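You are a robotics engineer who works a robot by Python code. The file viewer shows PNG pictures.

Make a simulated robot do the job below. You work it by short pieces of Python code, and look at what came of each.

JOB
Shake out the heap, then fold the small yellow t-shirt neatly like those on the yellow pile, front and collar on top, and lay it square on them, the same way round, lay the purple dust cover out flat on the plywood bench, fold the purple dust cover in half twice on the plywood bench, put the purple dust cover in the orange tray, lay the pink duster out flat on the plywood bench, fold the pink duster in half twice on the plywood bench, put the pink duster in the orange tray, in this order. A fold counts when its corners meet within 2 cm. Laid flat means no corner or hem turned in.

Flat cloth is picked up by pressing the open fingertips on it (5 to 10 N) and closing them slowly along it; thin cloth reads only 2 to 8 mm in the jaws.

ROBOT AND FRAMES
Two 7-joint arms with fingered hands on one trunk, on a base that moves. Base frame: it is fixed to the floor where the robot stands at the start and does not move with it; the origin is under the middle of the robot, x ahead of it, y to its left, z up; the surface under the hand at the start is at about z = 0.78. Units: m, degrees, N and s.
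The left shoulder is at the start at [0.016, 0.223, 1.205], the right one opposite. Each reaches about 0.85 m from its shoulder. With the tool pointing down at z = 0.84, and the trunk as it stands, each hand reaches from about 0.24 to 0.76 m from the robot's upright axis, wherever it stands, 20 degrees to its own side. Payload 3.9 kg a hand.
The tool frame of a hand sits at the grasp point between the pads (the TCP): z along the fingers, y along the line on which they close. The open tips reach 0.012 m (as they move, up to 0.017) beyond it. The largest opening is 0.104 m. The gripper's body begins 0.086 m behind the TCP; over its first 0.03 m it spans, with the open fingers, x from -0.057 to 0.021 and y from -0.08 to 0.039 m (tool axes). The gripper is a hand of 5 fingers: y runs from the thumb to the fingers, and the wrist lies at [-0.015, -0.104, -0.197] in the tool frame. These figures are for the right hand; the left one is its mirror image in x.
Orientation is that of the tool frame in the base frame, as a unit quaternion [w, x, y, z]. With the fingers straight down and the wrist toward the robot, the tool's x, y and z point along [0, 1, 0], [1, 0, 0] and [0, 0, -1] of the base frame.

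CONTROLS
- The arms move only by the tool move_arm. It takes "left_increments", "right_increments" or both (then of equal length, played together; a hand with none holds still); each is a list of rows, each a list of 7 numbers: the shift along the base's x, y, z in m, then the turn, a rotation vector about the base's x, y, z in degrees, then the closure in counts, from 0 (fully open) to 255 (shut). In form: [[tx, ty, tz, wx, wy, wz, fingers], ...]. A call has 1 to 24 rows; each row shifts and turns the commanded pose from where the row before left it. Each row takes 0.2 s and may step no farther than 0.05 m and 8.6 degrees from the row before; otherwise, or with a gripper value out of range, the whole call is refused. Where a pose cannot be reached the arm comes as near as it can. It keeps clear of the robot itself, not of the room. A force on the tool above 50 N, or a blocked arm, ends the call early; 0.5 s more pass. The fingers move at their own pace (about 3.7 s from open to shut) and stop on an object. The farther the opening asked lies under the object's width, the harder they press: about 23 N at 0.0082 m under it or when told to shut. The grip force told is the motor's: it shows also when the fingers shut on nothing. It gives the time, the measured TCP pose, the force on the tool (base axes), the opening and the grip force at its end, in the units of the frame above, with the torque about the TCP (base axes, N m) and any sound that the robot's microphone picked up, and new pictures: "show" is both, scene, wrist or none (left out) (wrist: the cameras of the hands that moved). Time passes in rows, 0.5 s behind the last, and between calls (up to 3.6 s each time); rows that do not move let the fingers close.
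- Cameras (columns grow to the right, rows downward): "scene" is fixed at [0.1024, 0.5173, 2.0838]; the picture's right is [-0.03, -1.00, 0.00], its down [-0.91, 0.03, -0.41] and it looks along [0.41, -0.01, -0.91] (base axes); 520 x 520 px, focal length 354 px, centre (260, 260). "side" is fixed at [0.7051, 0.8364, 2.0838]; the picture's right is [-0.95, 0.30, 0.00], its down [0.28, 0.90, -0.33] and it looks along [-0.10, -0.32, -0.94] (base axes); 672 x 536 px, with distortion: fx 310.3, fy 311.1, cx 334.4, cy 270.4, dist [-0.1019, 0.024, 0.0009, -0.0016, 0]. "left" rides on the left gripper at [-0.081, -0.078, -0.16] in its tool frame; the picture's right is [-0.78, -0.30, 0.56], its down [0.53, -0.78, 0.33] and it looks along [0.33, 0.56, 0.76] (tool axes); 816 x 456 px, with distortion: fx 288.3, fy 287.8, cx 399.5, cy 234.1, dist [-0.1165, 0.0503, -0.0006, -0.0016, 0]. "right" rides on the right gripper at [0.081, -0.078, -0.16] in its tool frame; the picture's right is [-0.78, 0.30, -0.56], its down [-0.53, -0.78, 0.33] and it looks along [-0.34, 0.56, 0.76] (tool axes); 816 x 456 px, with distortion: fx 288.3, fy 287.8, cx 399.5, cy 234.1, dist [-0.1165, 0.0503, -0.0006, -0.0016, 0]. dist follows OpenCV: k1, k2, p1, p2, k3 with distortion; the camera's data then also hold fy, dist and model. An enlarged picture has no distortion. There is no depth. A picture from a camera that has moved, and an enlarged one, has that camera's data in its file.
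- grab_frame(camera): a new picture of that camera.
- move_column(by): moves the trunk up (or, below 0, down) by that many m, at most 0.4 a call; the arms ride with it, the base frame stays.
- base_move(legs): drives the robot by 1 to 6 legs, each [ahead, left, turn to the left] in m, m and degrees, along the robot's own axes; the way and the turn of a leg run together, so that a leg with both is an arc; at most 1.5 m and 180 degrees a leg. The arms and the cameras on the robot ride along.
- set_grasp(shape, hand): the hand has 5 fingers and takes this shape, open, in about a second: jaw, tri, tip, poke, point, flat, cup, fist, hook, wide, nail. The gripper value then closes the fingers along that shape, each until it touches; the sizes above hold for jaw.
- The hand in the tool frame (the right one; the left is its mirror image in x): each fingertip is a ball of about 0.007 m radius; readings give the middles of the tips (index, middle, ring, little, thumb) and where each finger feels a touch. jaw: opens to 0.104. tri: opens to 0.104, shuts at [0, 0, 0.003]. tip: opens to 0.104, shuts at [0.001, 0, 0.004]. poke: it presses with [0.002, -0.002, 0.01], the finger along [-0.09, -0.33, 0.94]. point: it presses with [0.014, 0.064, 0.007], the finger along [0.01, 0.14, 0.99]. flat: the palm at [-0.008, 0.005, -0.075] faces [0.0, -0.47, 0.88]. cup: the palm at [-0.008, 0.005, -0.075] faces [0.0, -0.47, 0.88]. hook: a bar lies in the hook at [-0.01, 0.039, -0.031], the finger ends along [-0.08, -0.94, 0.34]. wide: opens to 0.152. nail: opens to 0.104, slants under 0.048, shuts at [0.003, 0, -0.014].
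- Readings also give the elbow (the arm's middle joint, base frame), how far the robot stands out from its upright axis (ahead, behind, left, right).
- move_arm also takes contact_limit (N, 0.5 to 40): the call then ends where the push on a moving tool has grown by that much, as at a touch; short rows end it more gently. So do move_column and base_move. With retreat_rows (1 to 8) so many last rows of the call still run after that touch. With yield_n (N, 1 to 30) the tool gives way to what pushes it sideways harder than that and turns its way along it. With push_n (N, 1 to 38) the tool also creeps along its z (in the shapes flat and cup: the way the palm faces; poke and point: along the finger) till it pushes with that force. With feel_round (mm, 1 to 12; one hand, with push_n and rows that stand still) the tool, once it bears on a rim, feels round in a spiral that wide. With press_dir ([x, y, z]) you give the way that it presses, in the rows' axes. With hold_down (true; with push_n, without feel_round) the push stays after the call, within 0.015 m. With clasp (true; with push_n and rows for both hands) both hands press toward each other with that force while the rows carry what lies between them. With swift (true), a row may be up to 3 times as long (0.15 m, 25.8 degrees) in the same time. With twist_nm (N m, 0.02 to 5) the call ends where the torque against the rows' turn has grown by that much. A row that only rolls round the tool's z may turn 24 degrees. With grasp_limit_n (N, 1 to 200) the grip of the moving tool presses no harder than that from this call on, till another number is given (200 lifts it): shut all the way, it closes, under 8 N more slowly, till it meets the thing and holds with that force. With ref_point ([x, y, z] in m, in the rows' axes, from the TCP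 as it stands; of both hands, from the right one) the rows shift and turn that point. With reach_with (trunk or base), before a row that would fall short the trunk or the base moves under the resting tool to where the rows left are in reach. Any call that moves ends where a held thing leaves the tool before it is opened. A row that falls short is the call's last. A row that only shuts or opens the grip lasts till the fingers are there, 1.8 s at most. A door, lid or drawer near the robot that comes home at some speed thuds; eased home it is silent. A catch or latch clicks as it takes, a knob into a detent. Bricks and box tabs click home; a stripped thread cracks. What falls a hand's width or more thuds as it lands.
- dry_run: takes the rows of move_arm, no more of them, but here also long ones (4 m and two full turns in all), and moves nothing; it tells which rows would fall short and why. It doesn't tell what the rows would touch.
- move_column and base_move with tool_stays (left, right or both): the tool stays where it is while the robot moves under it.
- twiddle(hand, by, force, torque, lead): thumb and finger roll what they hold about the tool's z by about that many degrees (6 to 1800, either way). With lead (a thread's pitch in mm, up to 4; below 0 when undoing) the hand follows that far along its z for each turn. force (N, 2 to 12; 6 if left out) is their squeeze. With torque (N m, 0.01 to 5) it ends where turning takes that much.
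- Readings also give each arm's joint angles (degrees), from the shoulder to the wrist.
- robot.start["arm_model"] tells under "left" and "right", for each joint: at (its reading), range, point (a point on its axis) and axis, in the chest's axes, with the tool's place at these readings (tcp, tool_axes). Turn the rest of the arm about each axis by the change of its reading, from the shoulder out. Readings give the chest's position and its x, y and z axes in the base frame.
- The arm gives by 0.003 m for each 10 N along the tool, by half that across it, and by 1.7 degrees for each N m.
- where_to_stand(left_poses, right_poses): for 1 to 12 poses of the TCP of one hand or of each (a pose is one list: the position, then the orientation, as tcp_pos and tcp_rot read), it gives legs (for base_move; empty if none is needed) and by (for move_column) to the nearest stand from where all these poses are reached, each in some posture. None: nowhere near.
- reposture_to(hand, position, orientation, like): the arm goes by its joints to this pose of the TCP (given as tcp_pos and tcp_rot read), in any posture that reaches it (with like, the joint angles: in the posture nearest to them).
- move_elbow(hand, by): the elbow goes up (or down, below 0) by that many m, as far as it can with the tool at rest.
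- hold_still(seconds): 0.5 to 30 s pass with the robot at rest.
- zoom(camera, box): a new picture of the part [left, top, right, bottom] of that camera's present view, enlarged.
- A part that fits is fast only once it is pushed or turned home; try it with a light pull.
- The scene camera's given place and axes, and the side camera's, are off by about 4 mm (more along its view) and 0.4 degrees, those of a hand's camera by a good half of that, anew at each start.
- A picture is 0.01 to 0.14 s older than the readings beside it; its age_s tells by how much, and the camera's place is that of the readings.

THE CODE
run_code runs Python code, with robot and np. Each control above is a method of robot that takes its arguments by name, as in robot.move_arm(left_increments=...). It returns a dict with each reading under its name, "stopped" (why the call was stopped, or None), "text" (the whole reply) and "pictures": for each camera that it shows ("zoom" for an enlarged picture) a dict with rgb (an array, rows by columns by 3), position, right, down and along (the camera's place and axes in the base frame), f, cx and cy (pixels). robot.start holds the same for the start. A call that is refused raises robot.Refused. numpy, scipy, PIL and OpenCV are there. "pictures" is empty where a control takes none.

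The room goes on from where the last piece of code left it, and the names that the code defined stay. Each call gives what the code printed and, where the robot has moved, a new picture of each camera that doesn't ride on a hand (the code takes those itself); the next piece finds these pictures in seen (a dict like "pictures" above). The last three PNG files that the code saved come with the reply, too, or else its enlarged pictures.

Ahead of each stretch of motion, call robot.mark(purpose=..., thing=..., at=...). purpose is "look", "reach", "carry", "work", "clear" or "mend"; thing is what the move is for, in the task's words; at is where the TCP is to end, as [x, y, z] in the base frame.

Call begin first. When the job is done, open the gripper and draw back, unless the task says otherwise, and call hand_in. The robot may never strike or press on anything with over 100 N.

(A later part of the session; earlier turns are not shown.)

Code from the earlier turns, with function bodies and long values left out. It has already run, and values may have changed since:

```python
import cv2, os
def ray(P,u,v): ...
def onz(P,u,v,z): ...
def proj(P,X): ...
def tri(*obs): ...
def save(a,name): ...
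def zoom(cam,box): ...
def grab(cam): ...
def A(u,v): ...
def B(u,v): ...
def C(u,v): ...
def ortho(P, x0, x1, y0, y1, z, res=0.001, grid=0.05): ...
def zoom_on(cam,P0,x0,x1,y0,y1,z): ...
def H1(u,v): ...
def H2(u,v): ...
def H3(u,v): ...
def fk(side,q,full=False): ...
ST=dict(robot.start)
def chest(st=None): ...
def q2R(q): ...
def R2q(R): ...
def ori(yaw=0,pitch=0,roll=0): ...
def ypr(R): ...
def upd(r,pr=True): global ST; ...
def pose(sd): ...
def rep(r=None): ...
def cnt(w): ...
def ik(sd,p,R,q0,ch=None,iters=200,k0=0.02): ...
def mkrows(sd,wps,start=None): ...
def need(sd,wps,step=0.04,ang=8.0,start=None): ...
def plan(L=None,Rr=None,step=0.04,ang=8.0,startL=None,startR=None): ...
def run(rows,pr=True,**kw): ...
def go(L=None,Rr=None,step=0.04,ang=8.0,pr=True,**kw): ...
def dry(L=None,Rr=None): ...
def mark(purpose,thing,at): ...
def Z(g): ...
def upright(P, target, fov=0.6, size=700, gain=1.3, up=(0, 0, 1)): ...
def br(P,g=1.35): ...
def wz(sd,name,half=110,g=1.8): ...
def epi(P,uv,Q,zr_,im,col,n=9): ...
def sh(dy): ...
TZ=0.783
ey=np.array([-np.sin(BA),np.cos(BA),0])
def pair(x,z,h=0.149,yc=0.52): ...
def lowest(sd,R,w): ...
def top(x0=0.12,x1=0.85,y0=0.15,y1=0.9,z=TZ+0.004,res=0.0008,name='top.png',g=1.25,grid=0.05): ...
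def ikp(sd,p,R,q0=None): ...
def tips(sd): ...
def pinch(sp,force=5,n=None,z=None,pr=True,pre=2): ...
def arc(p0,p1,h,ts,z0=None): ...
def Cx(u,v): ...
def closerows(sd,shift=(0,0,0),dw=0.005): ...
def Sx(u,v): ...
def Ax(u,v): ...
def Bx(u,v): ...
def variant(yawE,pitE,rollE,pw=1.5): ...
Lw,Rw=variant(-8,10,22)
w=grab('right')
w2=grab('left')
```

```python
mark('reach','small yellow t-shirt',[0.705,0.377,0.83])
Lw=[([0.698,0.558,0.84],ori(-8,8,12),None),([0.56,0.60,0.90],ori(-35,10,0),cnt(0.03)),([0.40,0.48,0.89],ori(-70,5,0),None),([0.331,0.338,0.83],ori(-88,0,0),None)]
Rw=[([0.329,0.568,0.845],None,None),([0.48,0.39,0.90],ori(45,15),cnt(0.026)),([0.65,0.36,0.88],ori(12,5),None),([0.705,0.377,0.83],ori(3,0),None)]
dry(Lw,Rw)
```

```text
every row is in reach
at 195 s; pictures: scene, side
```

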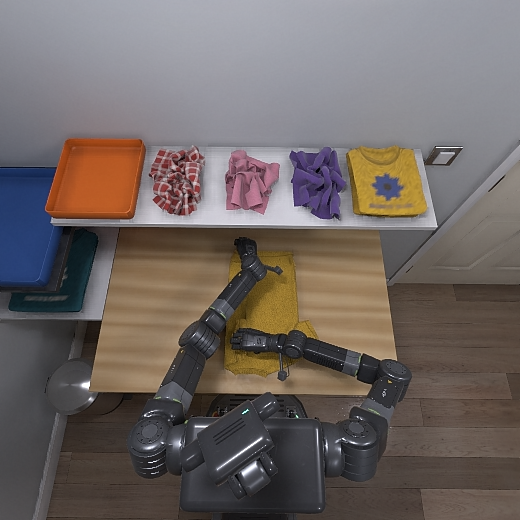

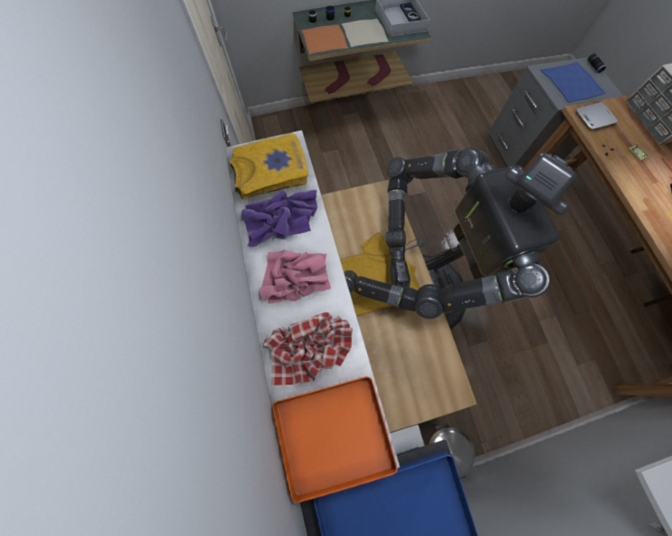

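```python
r=go(Lw,Rw,step=0.045)
def land(sd,P,im,z=TZ+0.002):
    for t in tips(sd):
        q=proj(P,[t[0],t[1],z]);cv2.circle(im,(int(q[0]),int(q[1])),5,(255,0,0),-1)
def wl(sd,name,half=110,g=1.5,z=TZ+0.002):
    z_=zoom(sd,[408-half*1.4,300-half,408+half*1.4,300+half]);im=br(z_,g).astype(np.uint8).copy();land(sd,z_,im,z);save(im,name);return z_
a_=wl('left','l.png');b_=wl('right','r.png')
P=top(0.2,0.78,0.25,0.80,TZ+0.006,0.0006,grid=0.02)
```

```text
| left joints allow a turn about the tool's z of: [60.0, -60.0]
  | right joints allow a turn about the tool's z of: [40.0, -30.0]
  L [0.3316 0.3384 0.8303] ypr [-88.   0.   0.] F [0.0, 0.1, 0.3] w 0.0298 g 0.0 q [41, 0, -68, 93, 46, -69, -11] el [0.264, 0.73, 0.96]
  R [0.7046 0.377  0.8299] ypr [ 3. -0.  0.] F [0.3, -0.1, -0.2] w 0.0269 g 0.1 q [63, 11, -57, 44, 37, -52, 26] el [0.318, 0.251, 1.06]
  t 199.2 base [0.0215, 0.5326, -2.3] chest [0.0004, 0.5324, 1.2055]
at 199 s; pictures: scene, side, l.png, r.png, top.png
```

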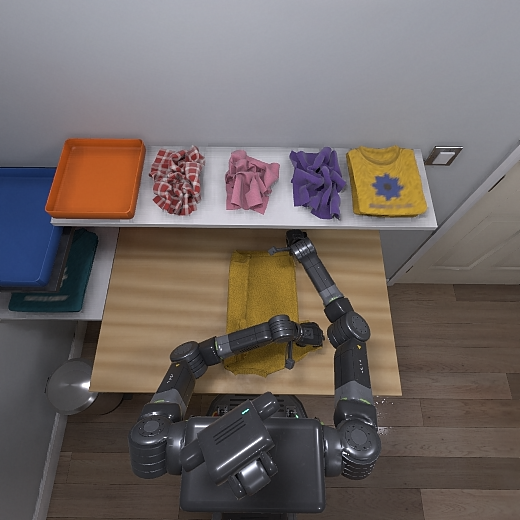

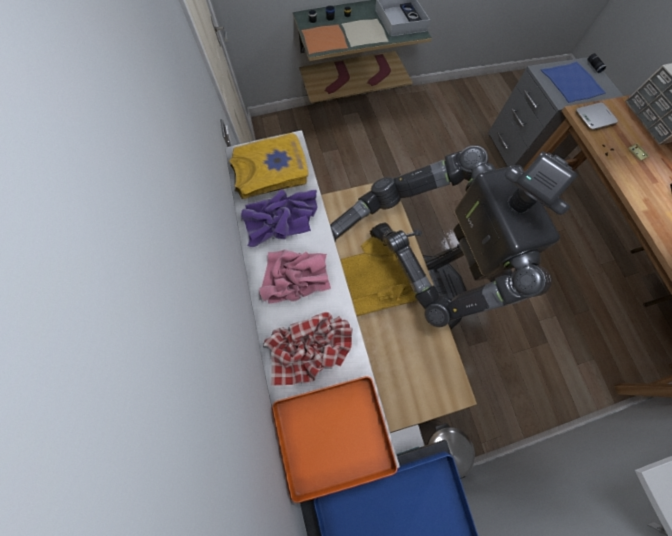

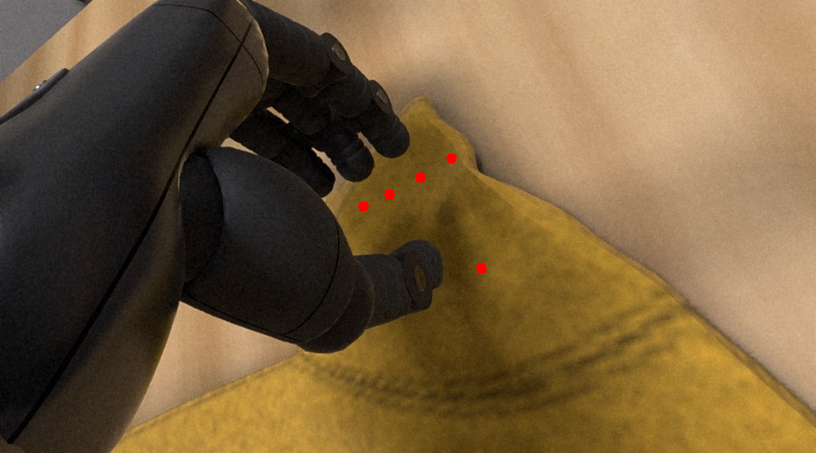

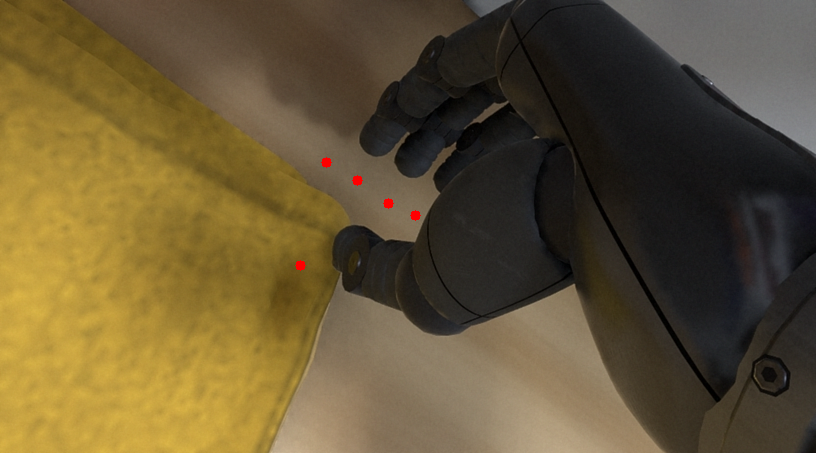

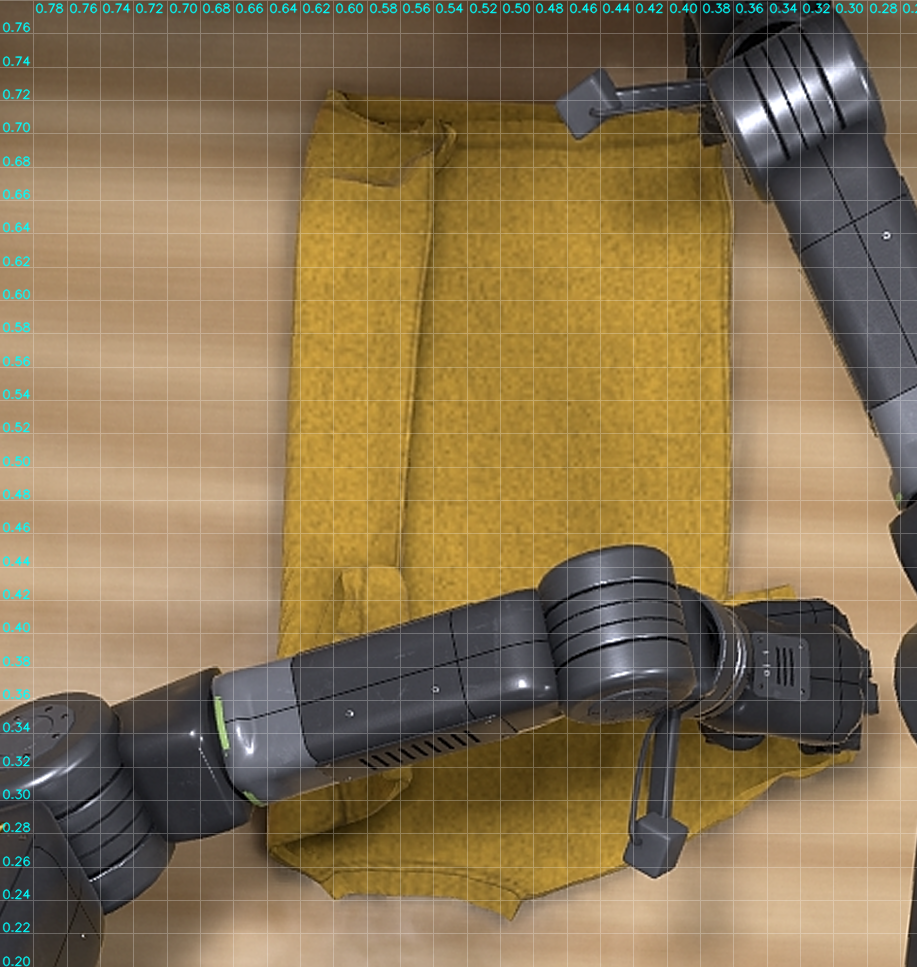

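```python
mark('work','small yellow t-shirt',[0.335,0.52,0.81])
r=pinch({'left':((0.333,0.338),(0,0.012)),'right':((0.704,0.377),(-0.007,0))})
a_=wz('left','l0.png',half=80,g=1.6);b_=wz('right','r0.png',half=80,g=1.6)
ts=[0.14,0.28,0.42,0.56,0.70,0.82,1.0]
pl,_=pose('left');pr_,_=pose('right')
PL=arc(pl,[0.338,0.522,0.808],0.074,ts);PR=arc(pr_,[0.700,0.470,0.805],0.036,ts)
Lw=[(p,ori(-88+5*t,28*t),None) for p,t in zip(PL,ts)]
Rw=[(p,ori(3+4*t,10*min(1,2*t),-22*t**1.5),None) for p,t in zip(PR,ts)]
dry(Lw,Rw)
```

```text
| left joints allow a turn about the tool's z of: [70.0, -60.0]
  | right joints allow a turn about the tool's z of: [40.0, -20.0]
  L [0.333  0.3485 0.794 ] ypr [-88.   1.   0.] F [-0.1, -1.0, 6.3] w 0.0086 g 23.3 q [39, 3, -69, 91, 45, -64, -15] el [0.252, 0.743, 0.949]
  R [0.6985 0.3763 0.7918] ypr [3. 0. 0.] F [0.6, -1.1, 7.3] w 0.0072 g 22.7 q [60, 10, -57, 40, 35, -47, 26] el [0.312, 0.26, 1.045]
  t 202.5 base [0.0215, 0.5326, -2.3] chest [-0.0008, 0.5323, 1.2055]
every row is in reach
at 203 s; pictures: scene, side, l0.png, r0.png
```

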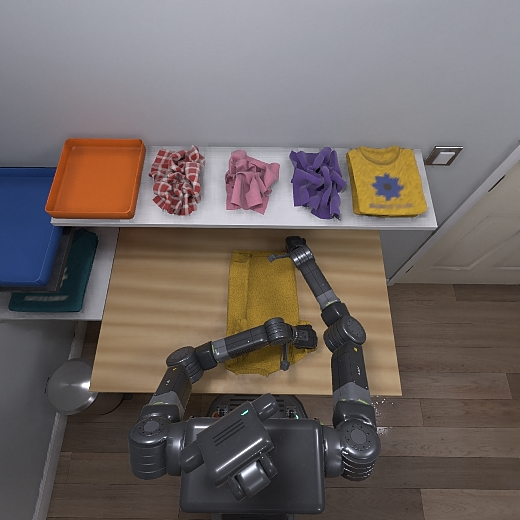

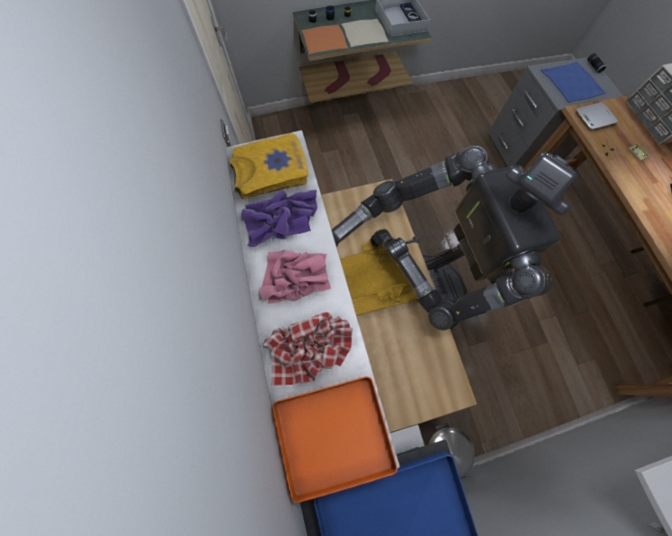

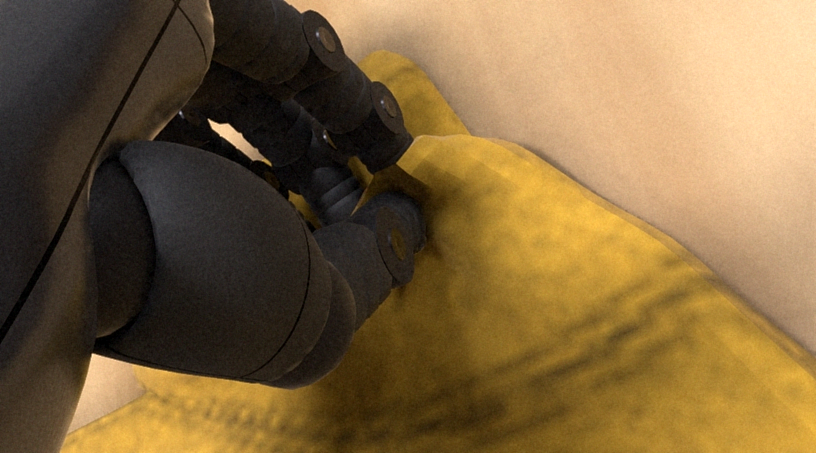

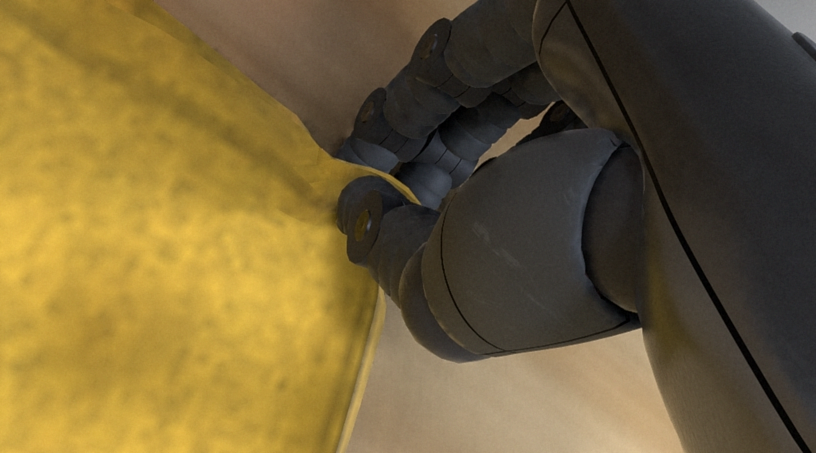

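```python
r=go(Lw[:-1],Rw[:-1],step=0.022)
P=top(0.2,0.78,0.25,0.80,TZ+0.006,0.0006,grid=0.02)
w=grab('right');w2=grab('left');save(np.vstack([br(w,1.3),br(w2,1.3)]),'r.png')
```

```text
| left joints allow a turn about the tool's z of: [260.0, -80.0]
  | right joints allow a turn about the tool's z of: [30.0, -50.0]
  L [0.3375 0.51   0.844 ] ypr [-84.  22.  -0.] F [-0.2, 0.1, 0.0] w 0.0058 g 22.9 q [24, 38, -54, 116, 70, -44, -34] el [0.172, 0.938, 0.963]
  R [0.6988 0.4636 0.8192] ypr [  6.  10. -17.] F [0.3, -0.2, 0.2] w 0.0024 g 23.2 q [60, 0, -66, 45, 7, -55, 44] el [0.314, 0.316, 1.041]
  t 207.0 base [0.0215, 0.5326, -2.3] chest [0.0001, 0.5343, 1.2055]
at 207 s; pictures: scene, side, top.png, r.png
```

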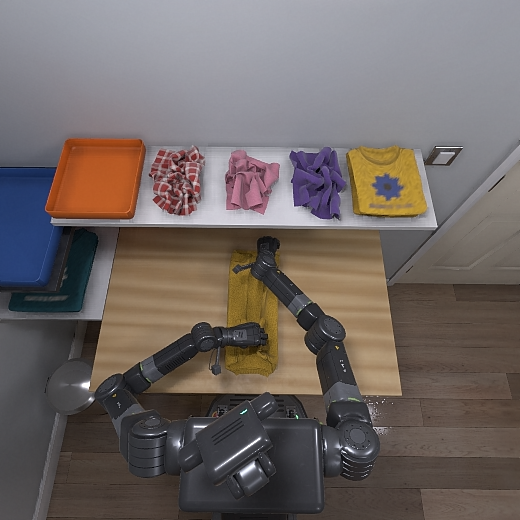

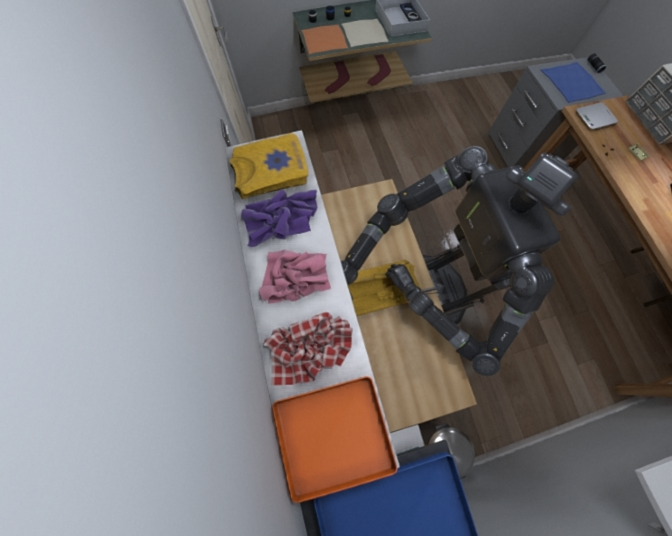

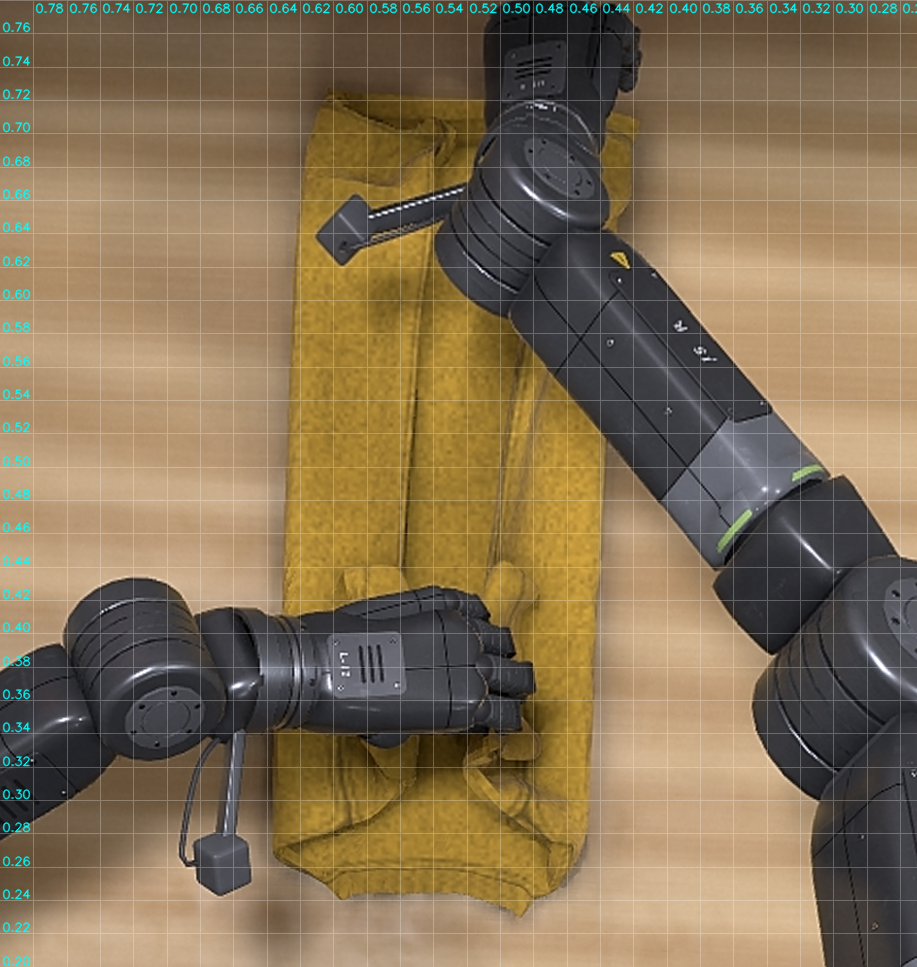

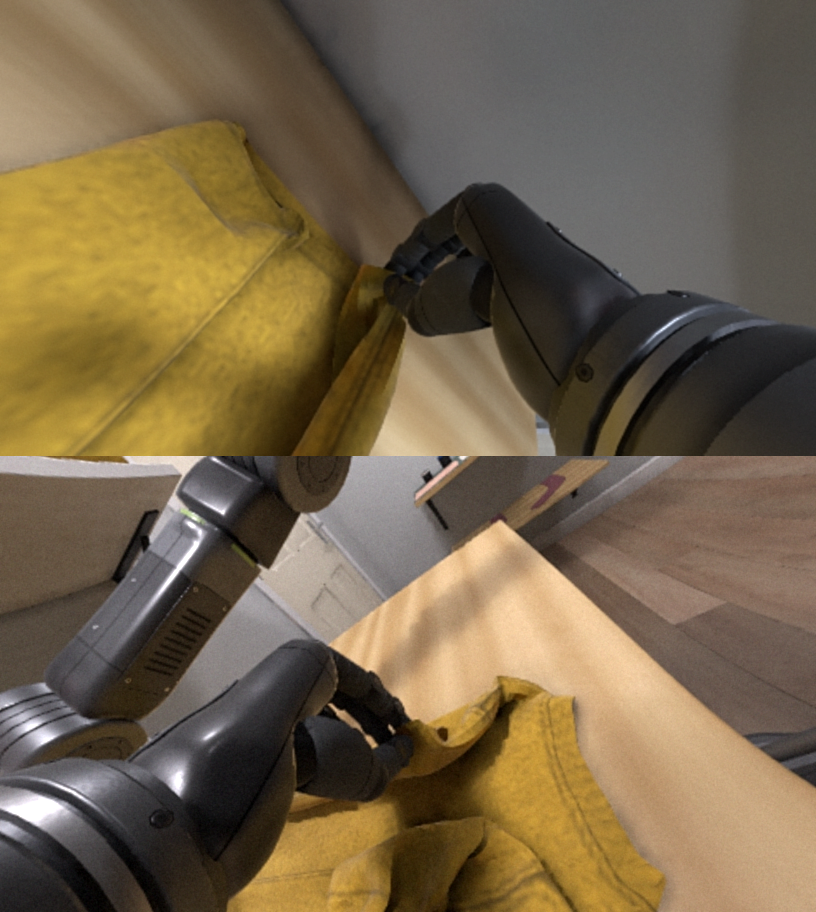

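```python
r=go([([0.338,0.519,0.828],ori(-83,26),None),([0.338,0.524,0.810],ori(-83,26),None),(None,None,cnt(0.032),2)],
     [([0.700,0.474,0.813],ori(7,10,-20),None),([0.701,0.481,0.805],ori(7,8,-22),None),(None,None,cnt(0.04),2)],step=0.012)
if ST['left_width']>0.025 and ST['right_width']>0.03:
    mark('clear','small yellow t-shirt',[0.50,0.36,0.90])
    r=go([([0.338,0.532,0.85],None,None),([0.34,0.66,0.89],ori(-70,15),None)],[([0.70,0.484,0.845],ori(7,8,-12),None),([0.52,0.36,0.90],ori(35,10,0),None)],step=0.04)
P=top(0.2,0.78,0.25,0.80,TZ+0.006,0.0006,grid=0.02)
zd=zoom('side',[345,245,430,325]);save(br(zd,1.4),'d.png')
w=grab('right');w2=grab('left');save(np.vstack([br(w,1.3),br(w2,1.3)]),'r.png')
```

```text
| left joints allow a turn about the tool's z of: [250.0, -80.0]
  | right joints allow a turn about the tool's z of: [10.0, -40.0]
  L [0.3375 0.5242 0.8094] ypr [-83.  26.  -0.] F [-0.2, 0.0, 0.1] w 0.0314 g 0.1 q [20, 40, -53, 111, 80, -37, -49] el [0.151, 0.947, 0.961]
  R [0.7011 0.48   0.8052] ypr [  7.   8. -22.] F [0.4, -0.2, -0.2] w 0.0403 g 0.2 q [64, -8, -77, 30, 13, -52, 47] el [0.321, 0.363, 1.065]
  t 209.9 base [0.0215, 0.5326, -2.3] chest [-0.0, 0.5348, 1.2057]
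  | left joints allow a turn about the tool's z of: [240.0, -40.0]
  | right joints allow a turn about the tool's z of: [150.0, -180.0]
  L [0.3405 0.6597 0.8899] ypr [-70.  15.   0.] F [-0.5, -0.4, 0.3] w 0.0314 g 0.0 q [17, 66, -41, 131, 77, -39, -24] el [0.114, 1.046, 1.07]
  R [0.5194 0.3598 0.9   ] ypr [35. 10. -0.] F [0.3, -0.1, -0.4] w 0.0403 g 0.1 q [59, 52, -71, 107, 54, -43, 21] el [0.203, 0.053, 1.095]
  t 212.7 base [0.0215, 0.5326, -2.3] chest [-0.0009, 0.5337, 1.205]
at 213 s; pictures: scene, side, top.png, d.png, r.png
```

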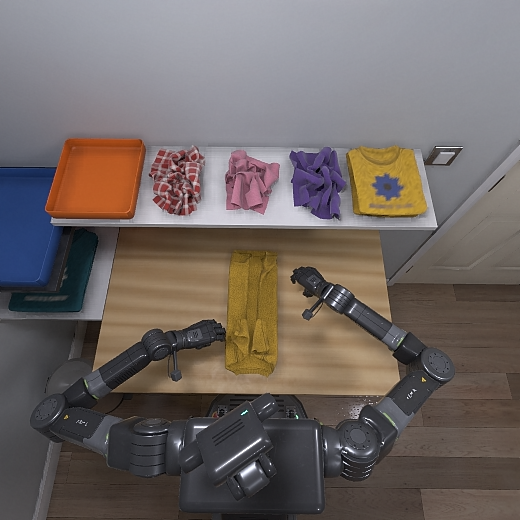

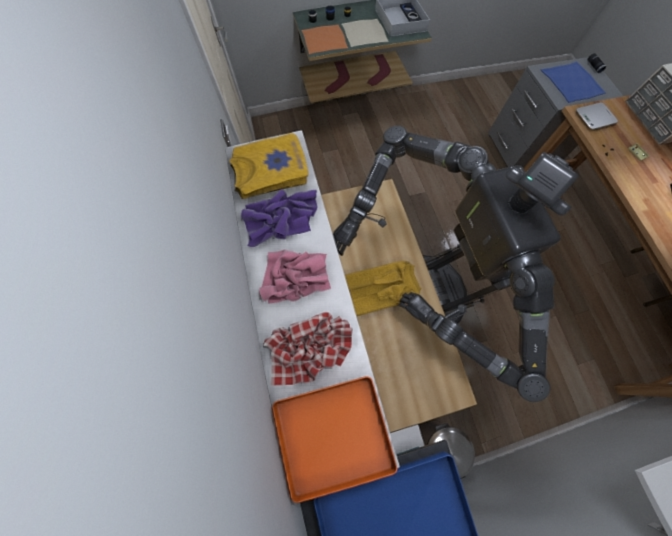

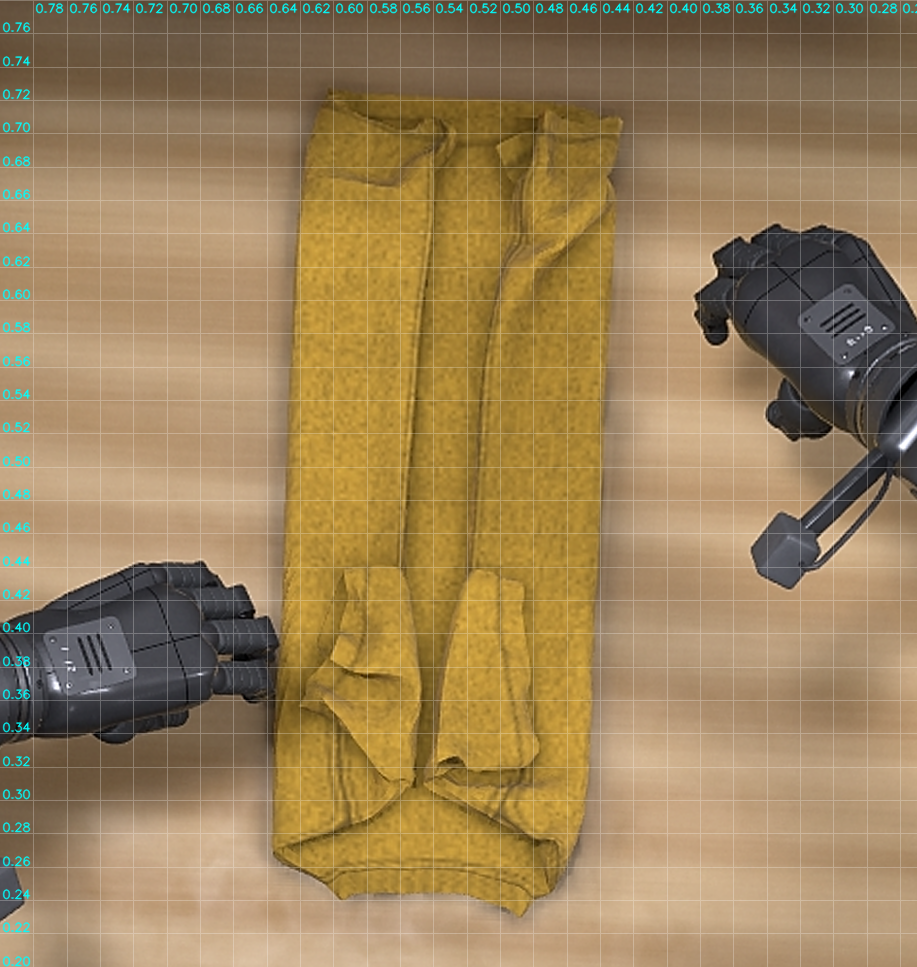

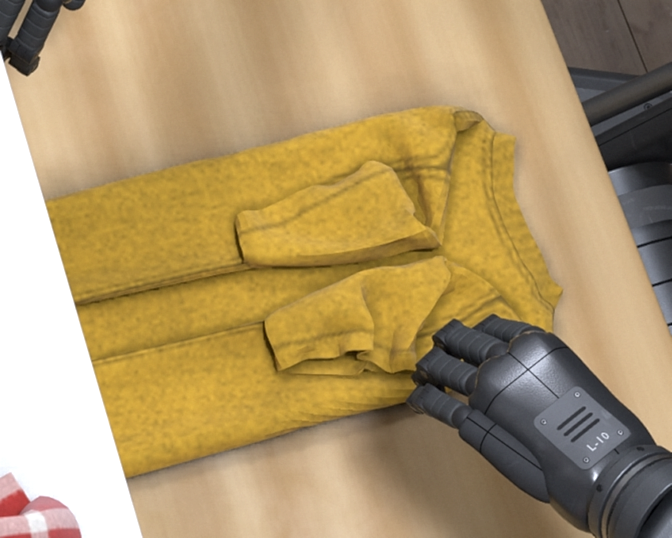

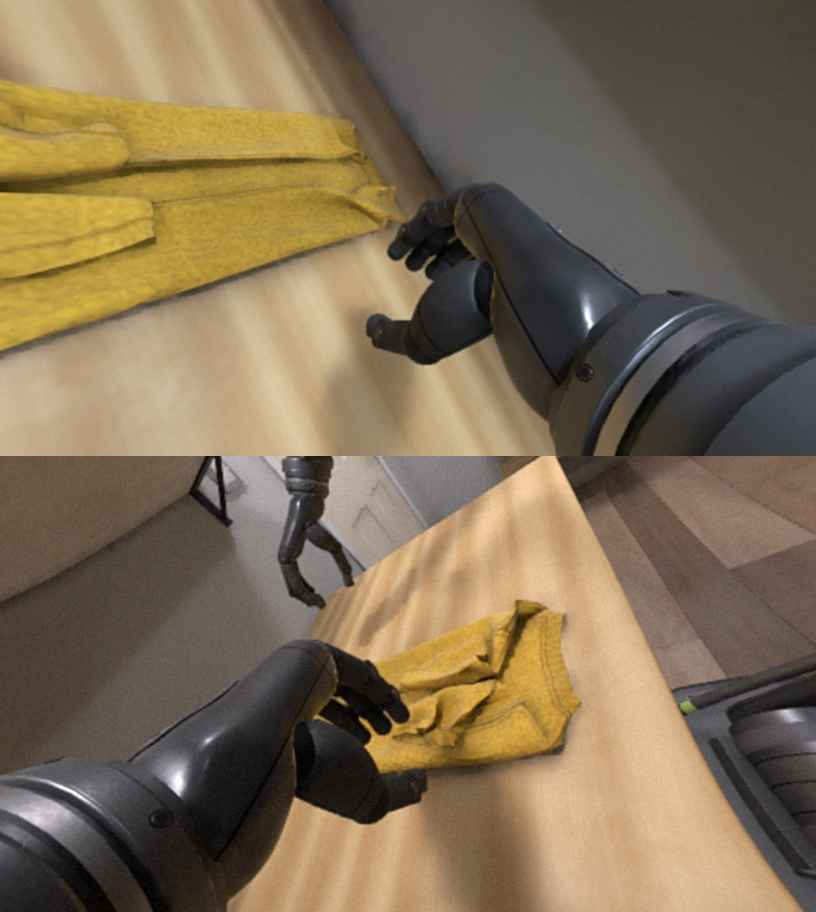

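```python
P=top(0.21,0.34,0.42,0.67,TZ+0.006,0.00028,grid=0.01)
gl=np.array([0.265,0.619,0.795]);gr=np.array([0.261,0.467,0.795])
OLs=ori(-28,0,0);ORs=ori(32,0,0)
ts=[0.1,0.2,0.3,0.4,0.5,0.6,0.7,0.8,0.9,1.0]
PL=arc(gl,[0.695,0.600,0.812],0.19,ts);PR=arc(gr,[0.692,0.447,0.812],0.19,ts)
Lw=[(gl+[0,0,0.04],OLs,0),(gl,OLs,0)]+[(p,ori(-28+18*t,-8*np.sin(np.pi*t)+5*t,-15*min(1,2*t)),0) for p,t in zip(PL,ts)]
Rw=[(gr+[0,0,0.04],ORs,0),(gr,ORs,0)]+[(p,ori(32-24*t,-8*np.sin(np.pi*t)+5*t,15*min(1,2*t)),0) for p,t in zip(PR,ts)]
dry(Lw,Rw)
```

```text
left hand would fall short: row 1, 3, 4, 5 (row 1: joint 4 at its end (1 is at the shoulder); short by 0.033 m and 14.0 degrees; another posture of the arm reaches the last pose; with reach_with the robot looks for a place from which the rows are in reach)
at 213 s; pictures: scene, side, top.png
```

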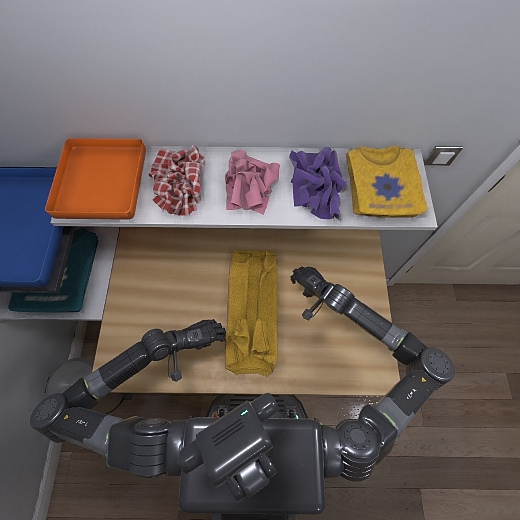

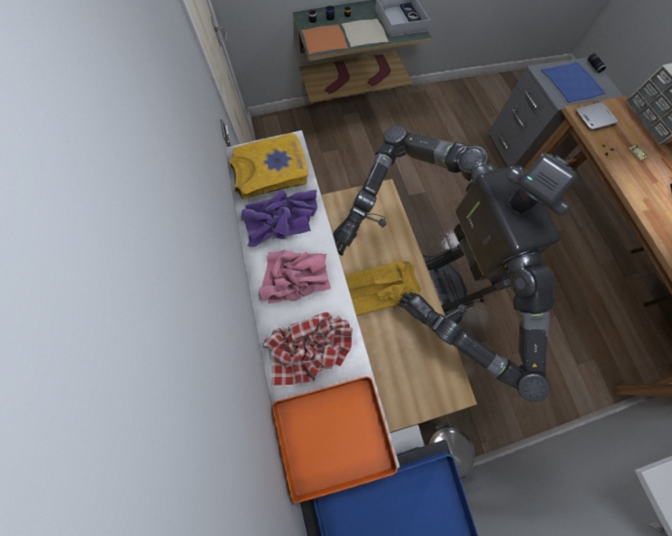

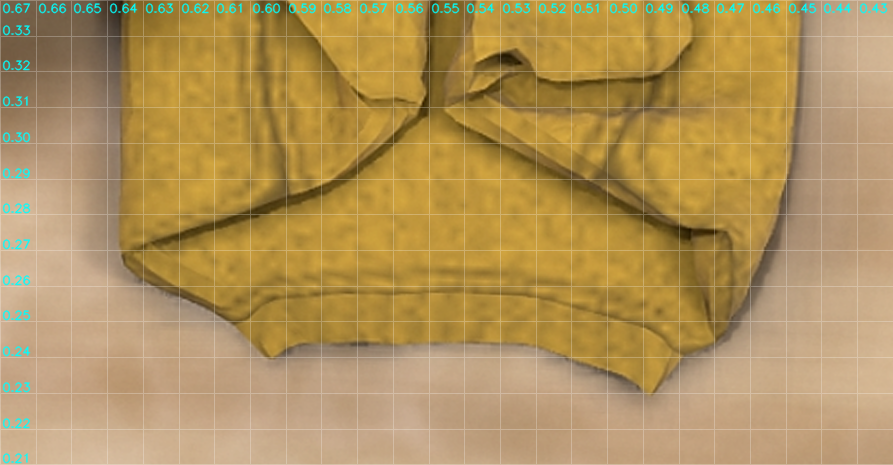

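```python
gl=np.array([0.271,0.622,0.795]);gr=np.array([0.263,0.469,0.795])
def flip(yl,yr,h=0.19):
    PL=arc(gl,[0.690,0.603,0.812],h,ts);PR=arc(gr,[0.695,0.450,0.812],h,ts)
    f=lambda t:max(0,(t-0.3)/0.7)
    Lw=[(gl+[0,0,0.035],ori(-yl),cnt(0.03)),(gl,ori(-yl),None)]+[(p,ori(-yl+(yl-10)*f(t),5*t,-15*min(1,4*t)),None) for p,t in zip(PL,ts)]
    Rw=[(gr+[0,0,0.035],ori(yr),cnt(0.03)),(gr,ori(yr),None)]+[(p,ori(yr-(yr-8)*f(t),5*t,15*min(1,4*t)),None) for p,t in zip(PR,ts)]
    return Lw,Rw
for yl in (45,55):
    print(yl);dry(*flip(yl,yl))
```

```text
45
every row is in reach
55
every row is in reach
at 213 s; pictures: scene, side
```

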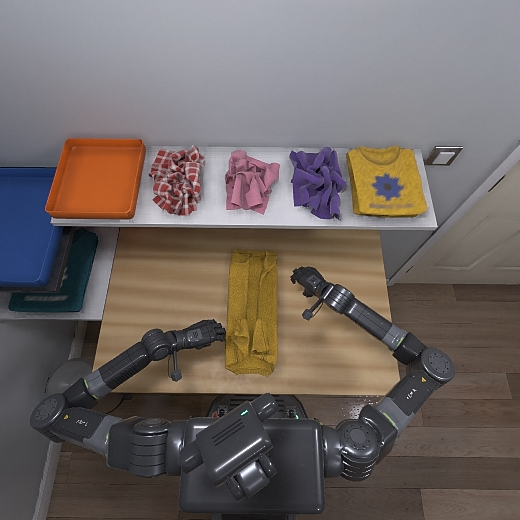

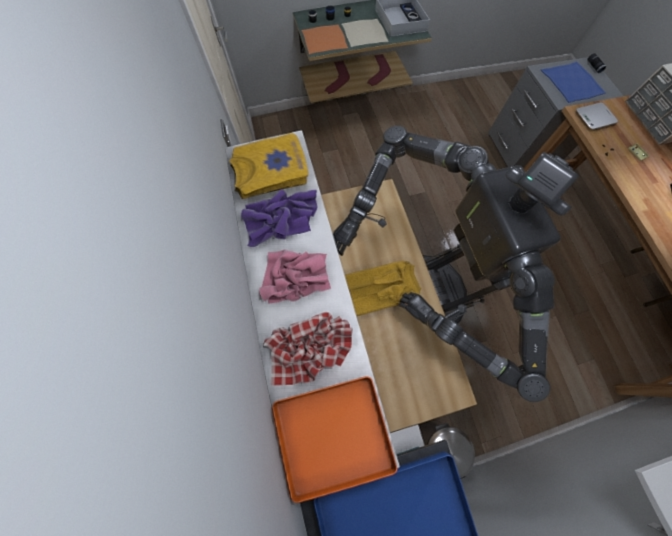

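```python
Lw,Rw=flip(45,45)
mark('reach','small yellow t-shirt',gr)
r=go(Lw[:1],Rw[:1],step=0.045)
a_=wl('left','l.png',90);b_=wl('right','r.png',90)
```

```text
| left joints allow a turn about the tool's z of: [290.0, -80.0]
  | right joints allow a turn about the tool's z of: [70.0, -280.0]
  L [0.2701 0.6214 0.8303] ypr [-45.   0.   0.] F [-0.2, 0.2, 0.4] w 0.0302 g 0.1 q [3, 44, -46, 142, 19, -71, 22] el [0.08, 0.973, 0.963]
  R [0.2617 0.4691 0.8304] ypr [45.  0. -0.] F [0.1, -0.3, -0.6] w 0.0307 g 0.2 q [37, 45, -83, 140, 16, -69, 45] el [0.167, 0.084, 1.01]
  t 214.6 base [0.0215, 0.5326, -2.3] chest [-0.0027, 0.5336, 1.2059]
at 215 s; pictures: scene, side, l.png, r.png
```

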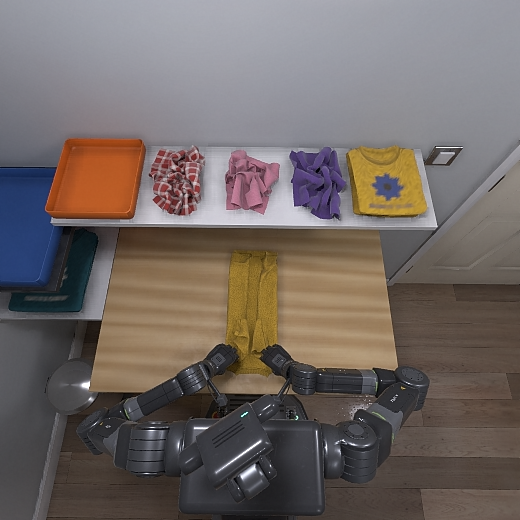

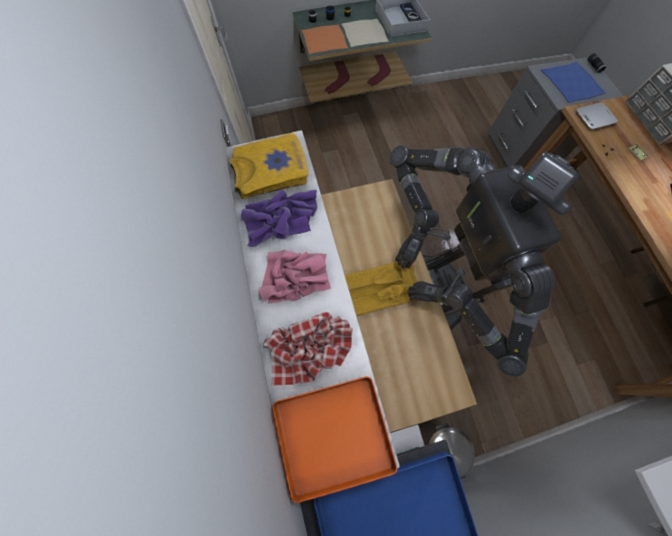

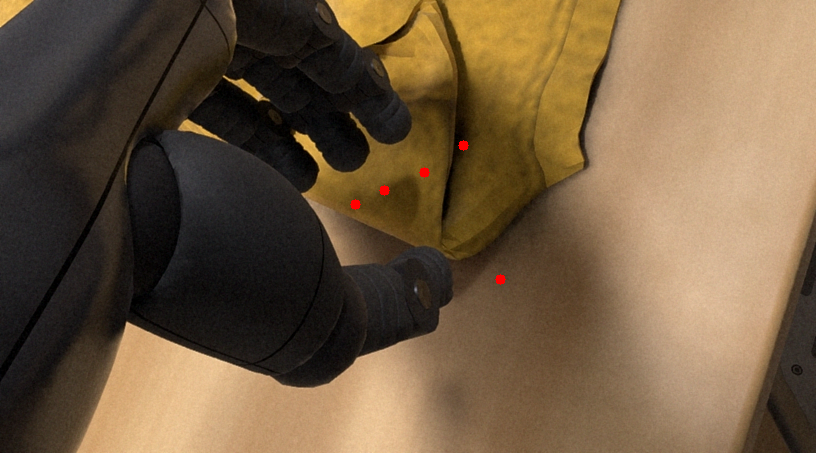

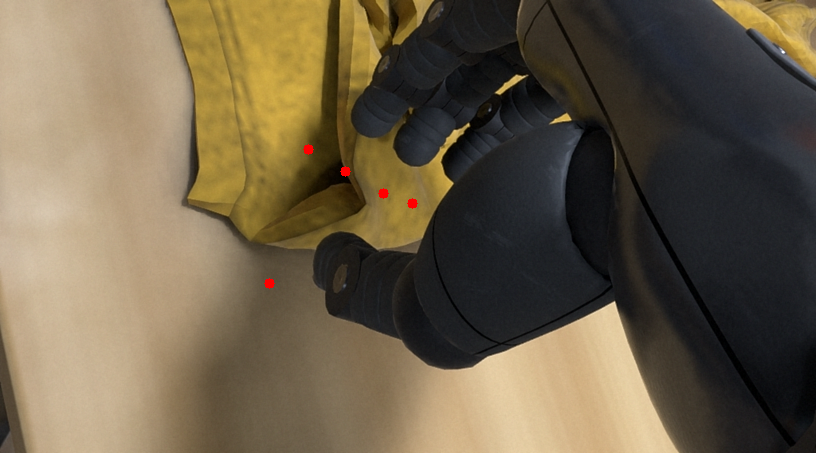

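```python
mark('work','small yellow t-shirt',[0.273,0.463,0.795])
r=go([([0.274,0.628,0.815],None,None)],[([0.269,0.460,0.815],None,None)],pr=False)
r=pinch({'left':((0.274,0.628),(0.005,-0.005)),'right':((0.269,0.460),(0.004,0.004))})
a_=wz('left','l0.png',half=80,g=1.6);b_=wz('right','r0.png',half=80,g=1.6)
```

```text
| left joints allow a turn about the tool's z of: [280.0, -70.0]
  | right joints allow a turn about the tool's z of: [90.0, -280.0]
  L [0.2778 0.6222 0.7952] ypr [-45.  -0.   0.] F [-1.0, -0.4, 5.1] w 0.0077 g 22.7 q [2, 44, -47, 136, 17, -64, 20] el [0.072, 0.971, 0.961]
  R [0.2732 0.4648 0.7941] ypr [45.  0. -0.] F [1.1, -0.9, 6.1] w 0.006 g 23.3 q [35, 46, -84, 133, 13, -62, 44] el [0.156, 0.082, 1.005]
  t 220.7 base [0.0215, 0.5326, -2.3] chest [-0.0031, 0.5333, 1.2059]
at 221 s; pictures: scene, side, l0.png, r0.png
```

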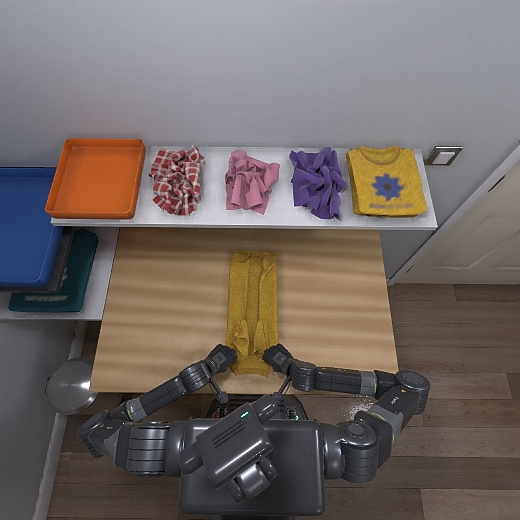

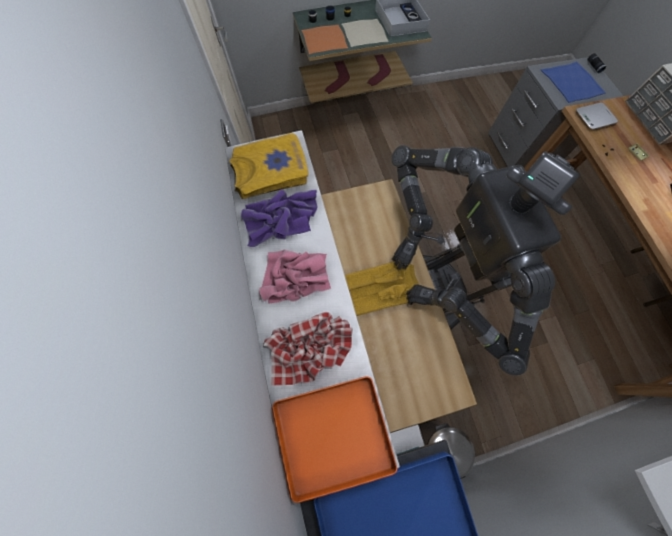

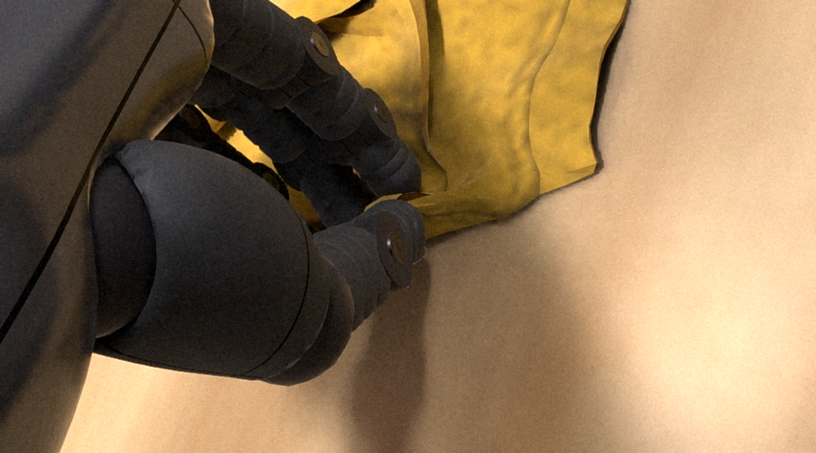

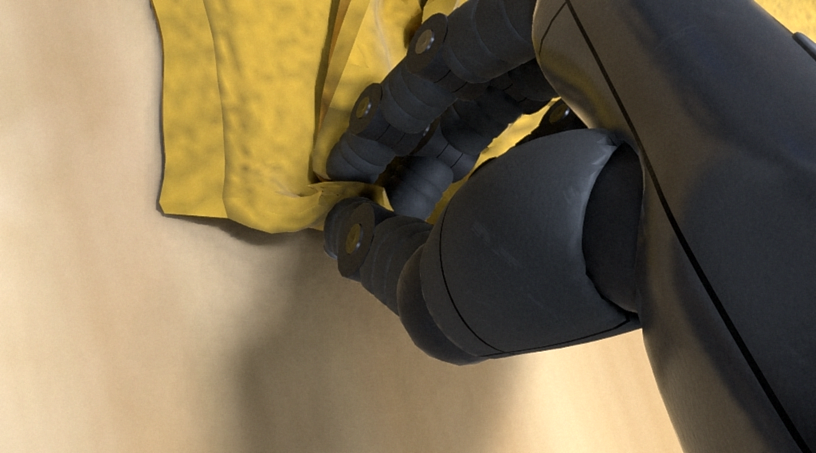

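```python
pl,_=pose('left');pr_,_=pose('right')
ts=[0.08,0.16,0.25,0.34,0.42,0.5,0.58,0.66,0.75,0.84,0.92,1.0]
PL=arc(pl,[0.707,0.603,0.812],0.192,ts);PR=arc(pr_,[0.700,0.441,0.812],0.192,ts)
f=lambda t:min(1,max(0,(t-0.25)/0.65))
Lw=[(p+ey*0.004*min(1,5*t),ori(-45+35*f(t),4*t,-15*min(1,4*t)),None) for p,t in zip(PL,ts)]
Rw=[(p-ey*0.004*min(1,5*t),ori(45-37*f(t),4*t,15*min(1,4*t)),None) for p,t in zip(PR,ts)]
dry(Lw,Rw)
mark('work','small yellow t-shirt',PR[-1])
r=go(Lw[:10],Rw[:10],step=0.036)
P=top(0.4,0.85,0.30,0.75,TZ+0.006,0.0006,grid=0.02)
w=grab('right');w2=grab('left');save(np.vstack([br(w,1.4),br(w2,1.4)]),'r.png')
```

```text
every row is in reach
  | left joints allow a turn about the tool's z of: [50.0, -90.0]
  | right joints allow a turn about the tool's z of: [80.0, -50.0]
  L [0.6821 0.6086 0.9004] ypr [-13.   3. -15.] F [-0.4, -0.1, -0.1] w 0.0024 g 22.7 q [54, 17, -39, 65, 43, -61, 19] el [0.314, 0.827, 1.028]
  R [0.6741 0.4386 0.9009] ypr [12.  3. 15.] F [0.4, 0.0, -0.6] w 0.0046 g 23.1 q [67, 21, -67, 63, 60, -49, 29] el [0.313, 0.195, 1.085]
  t 225.9 base [0.0215, 0.5326, -2.3] chest [0.0015, 0.5333, 1.2054]
at 226 s; pictures: scene, side, top.png, r.png
```

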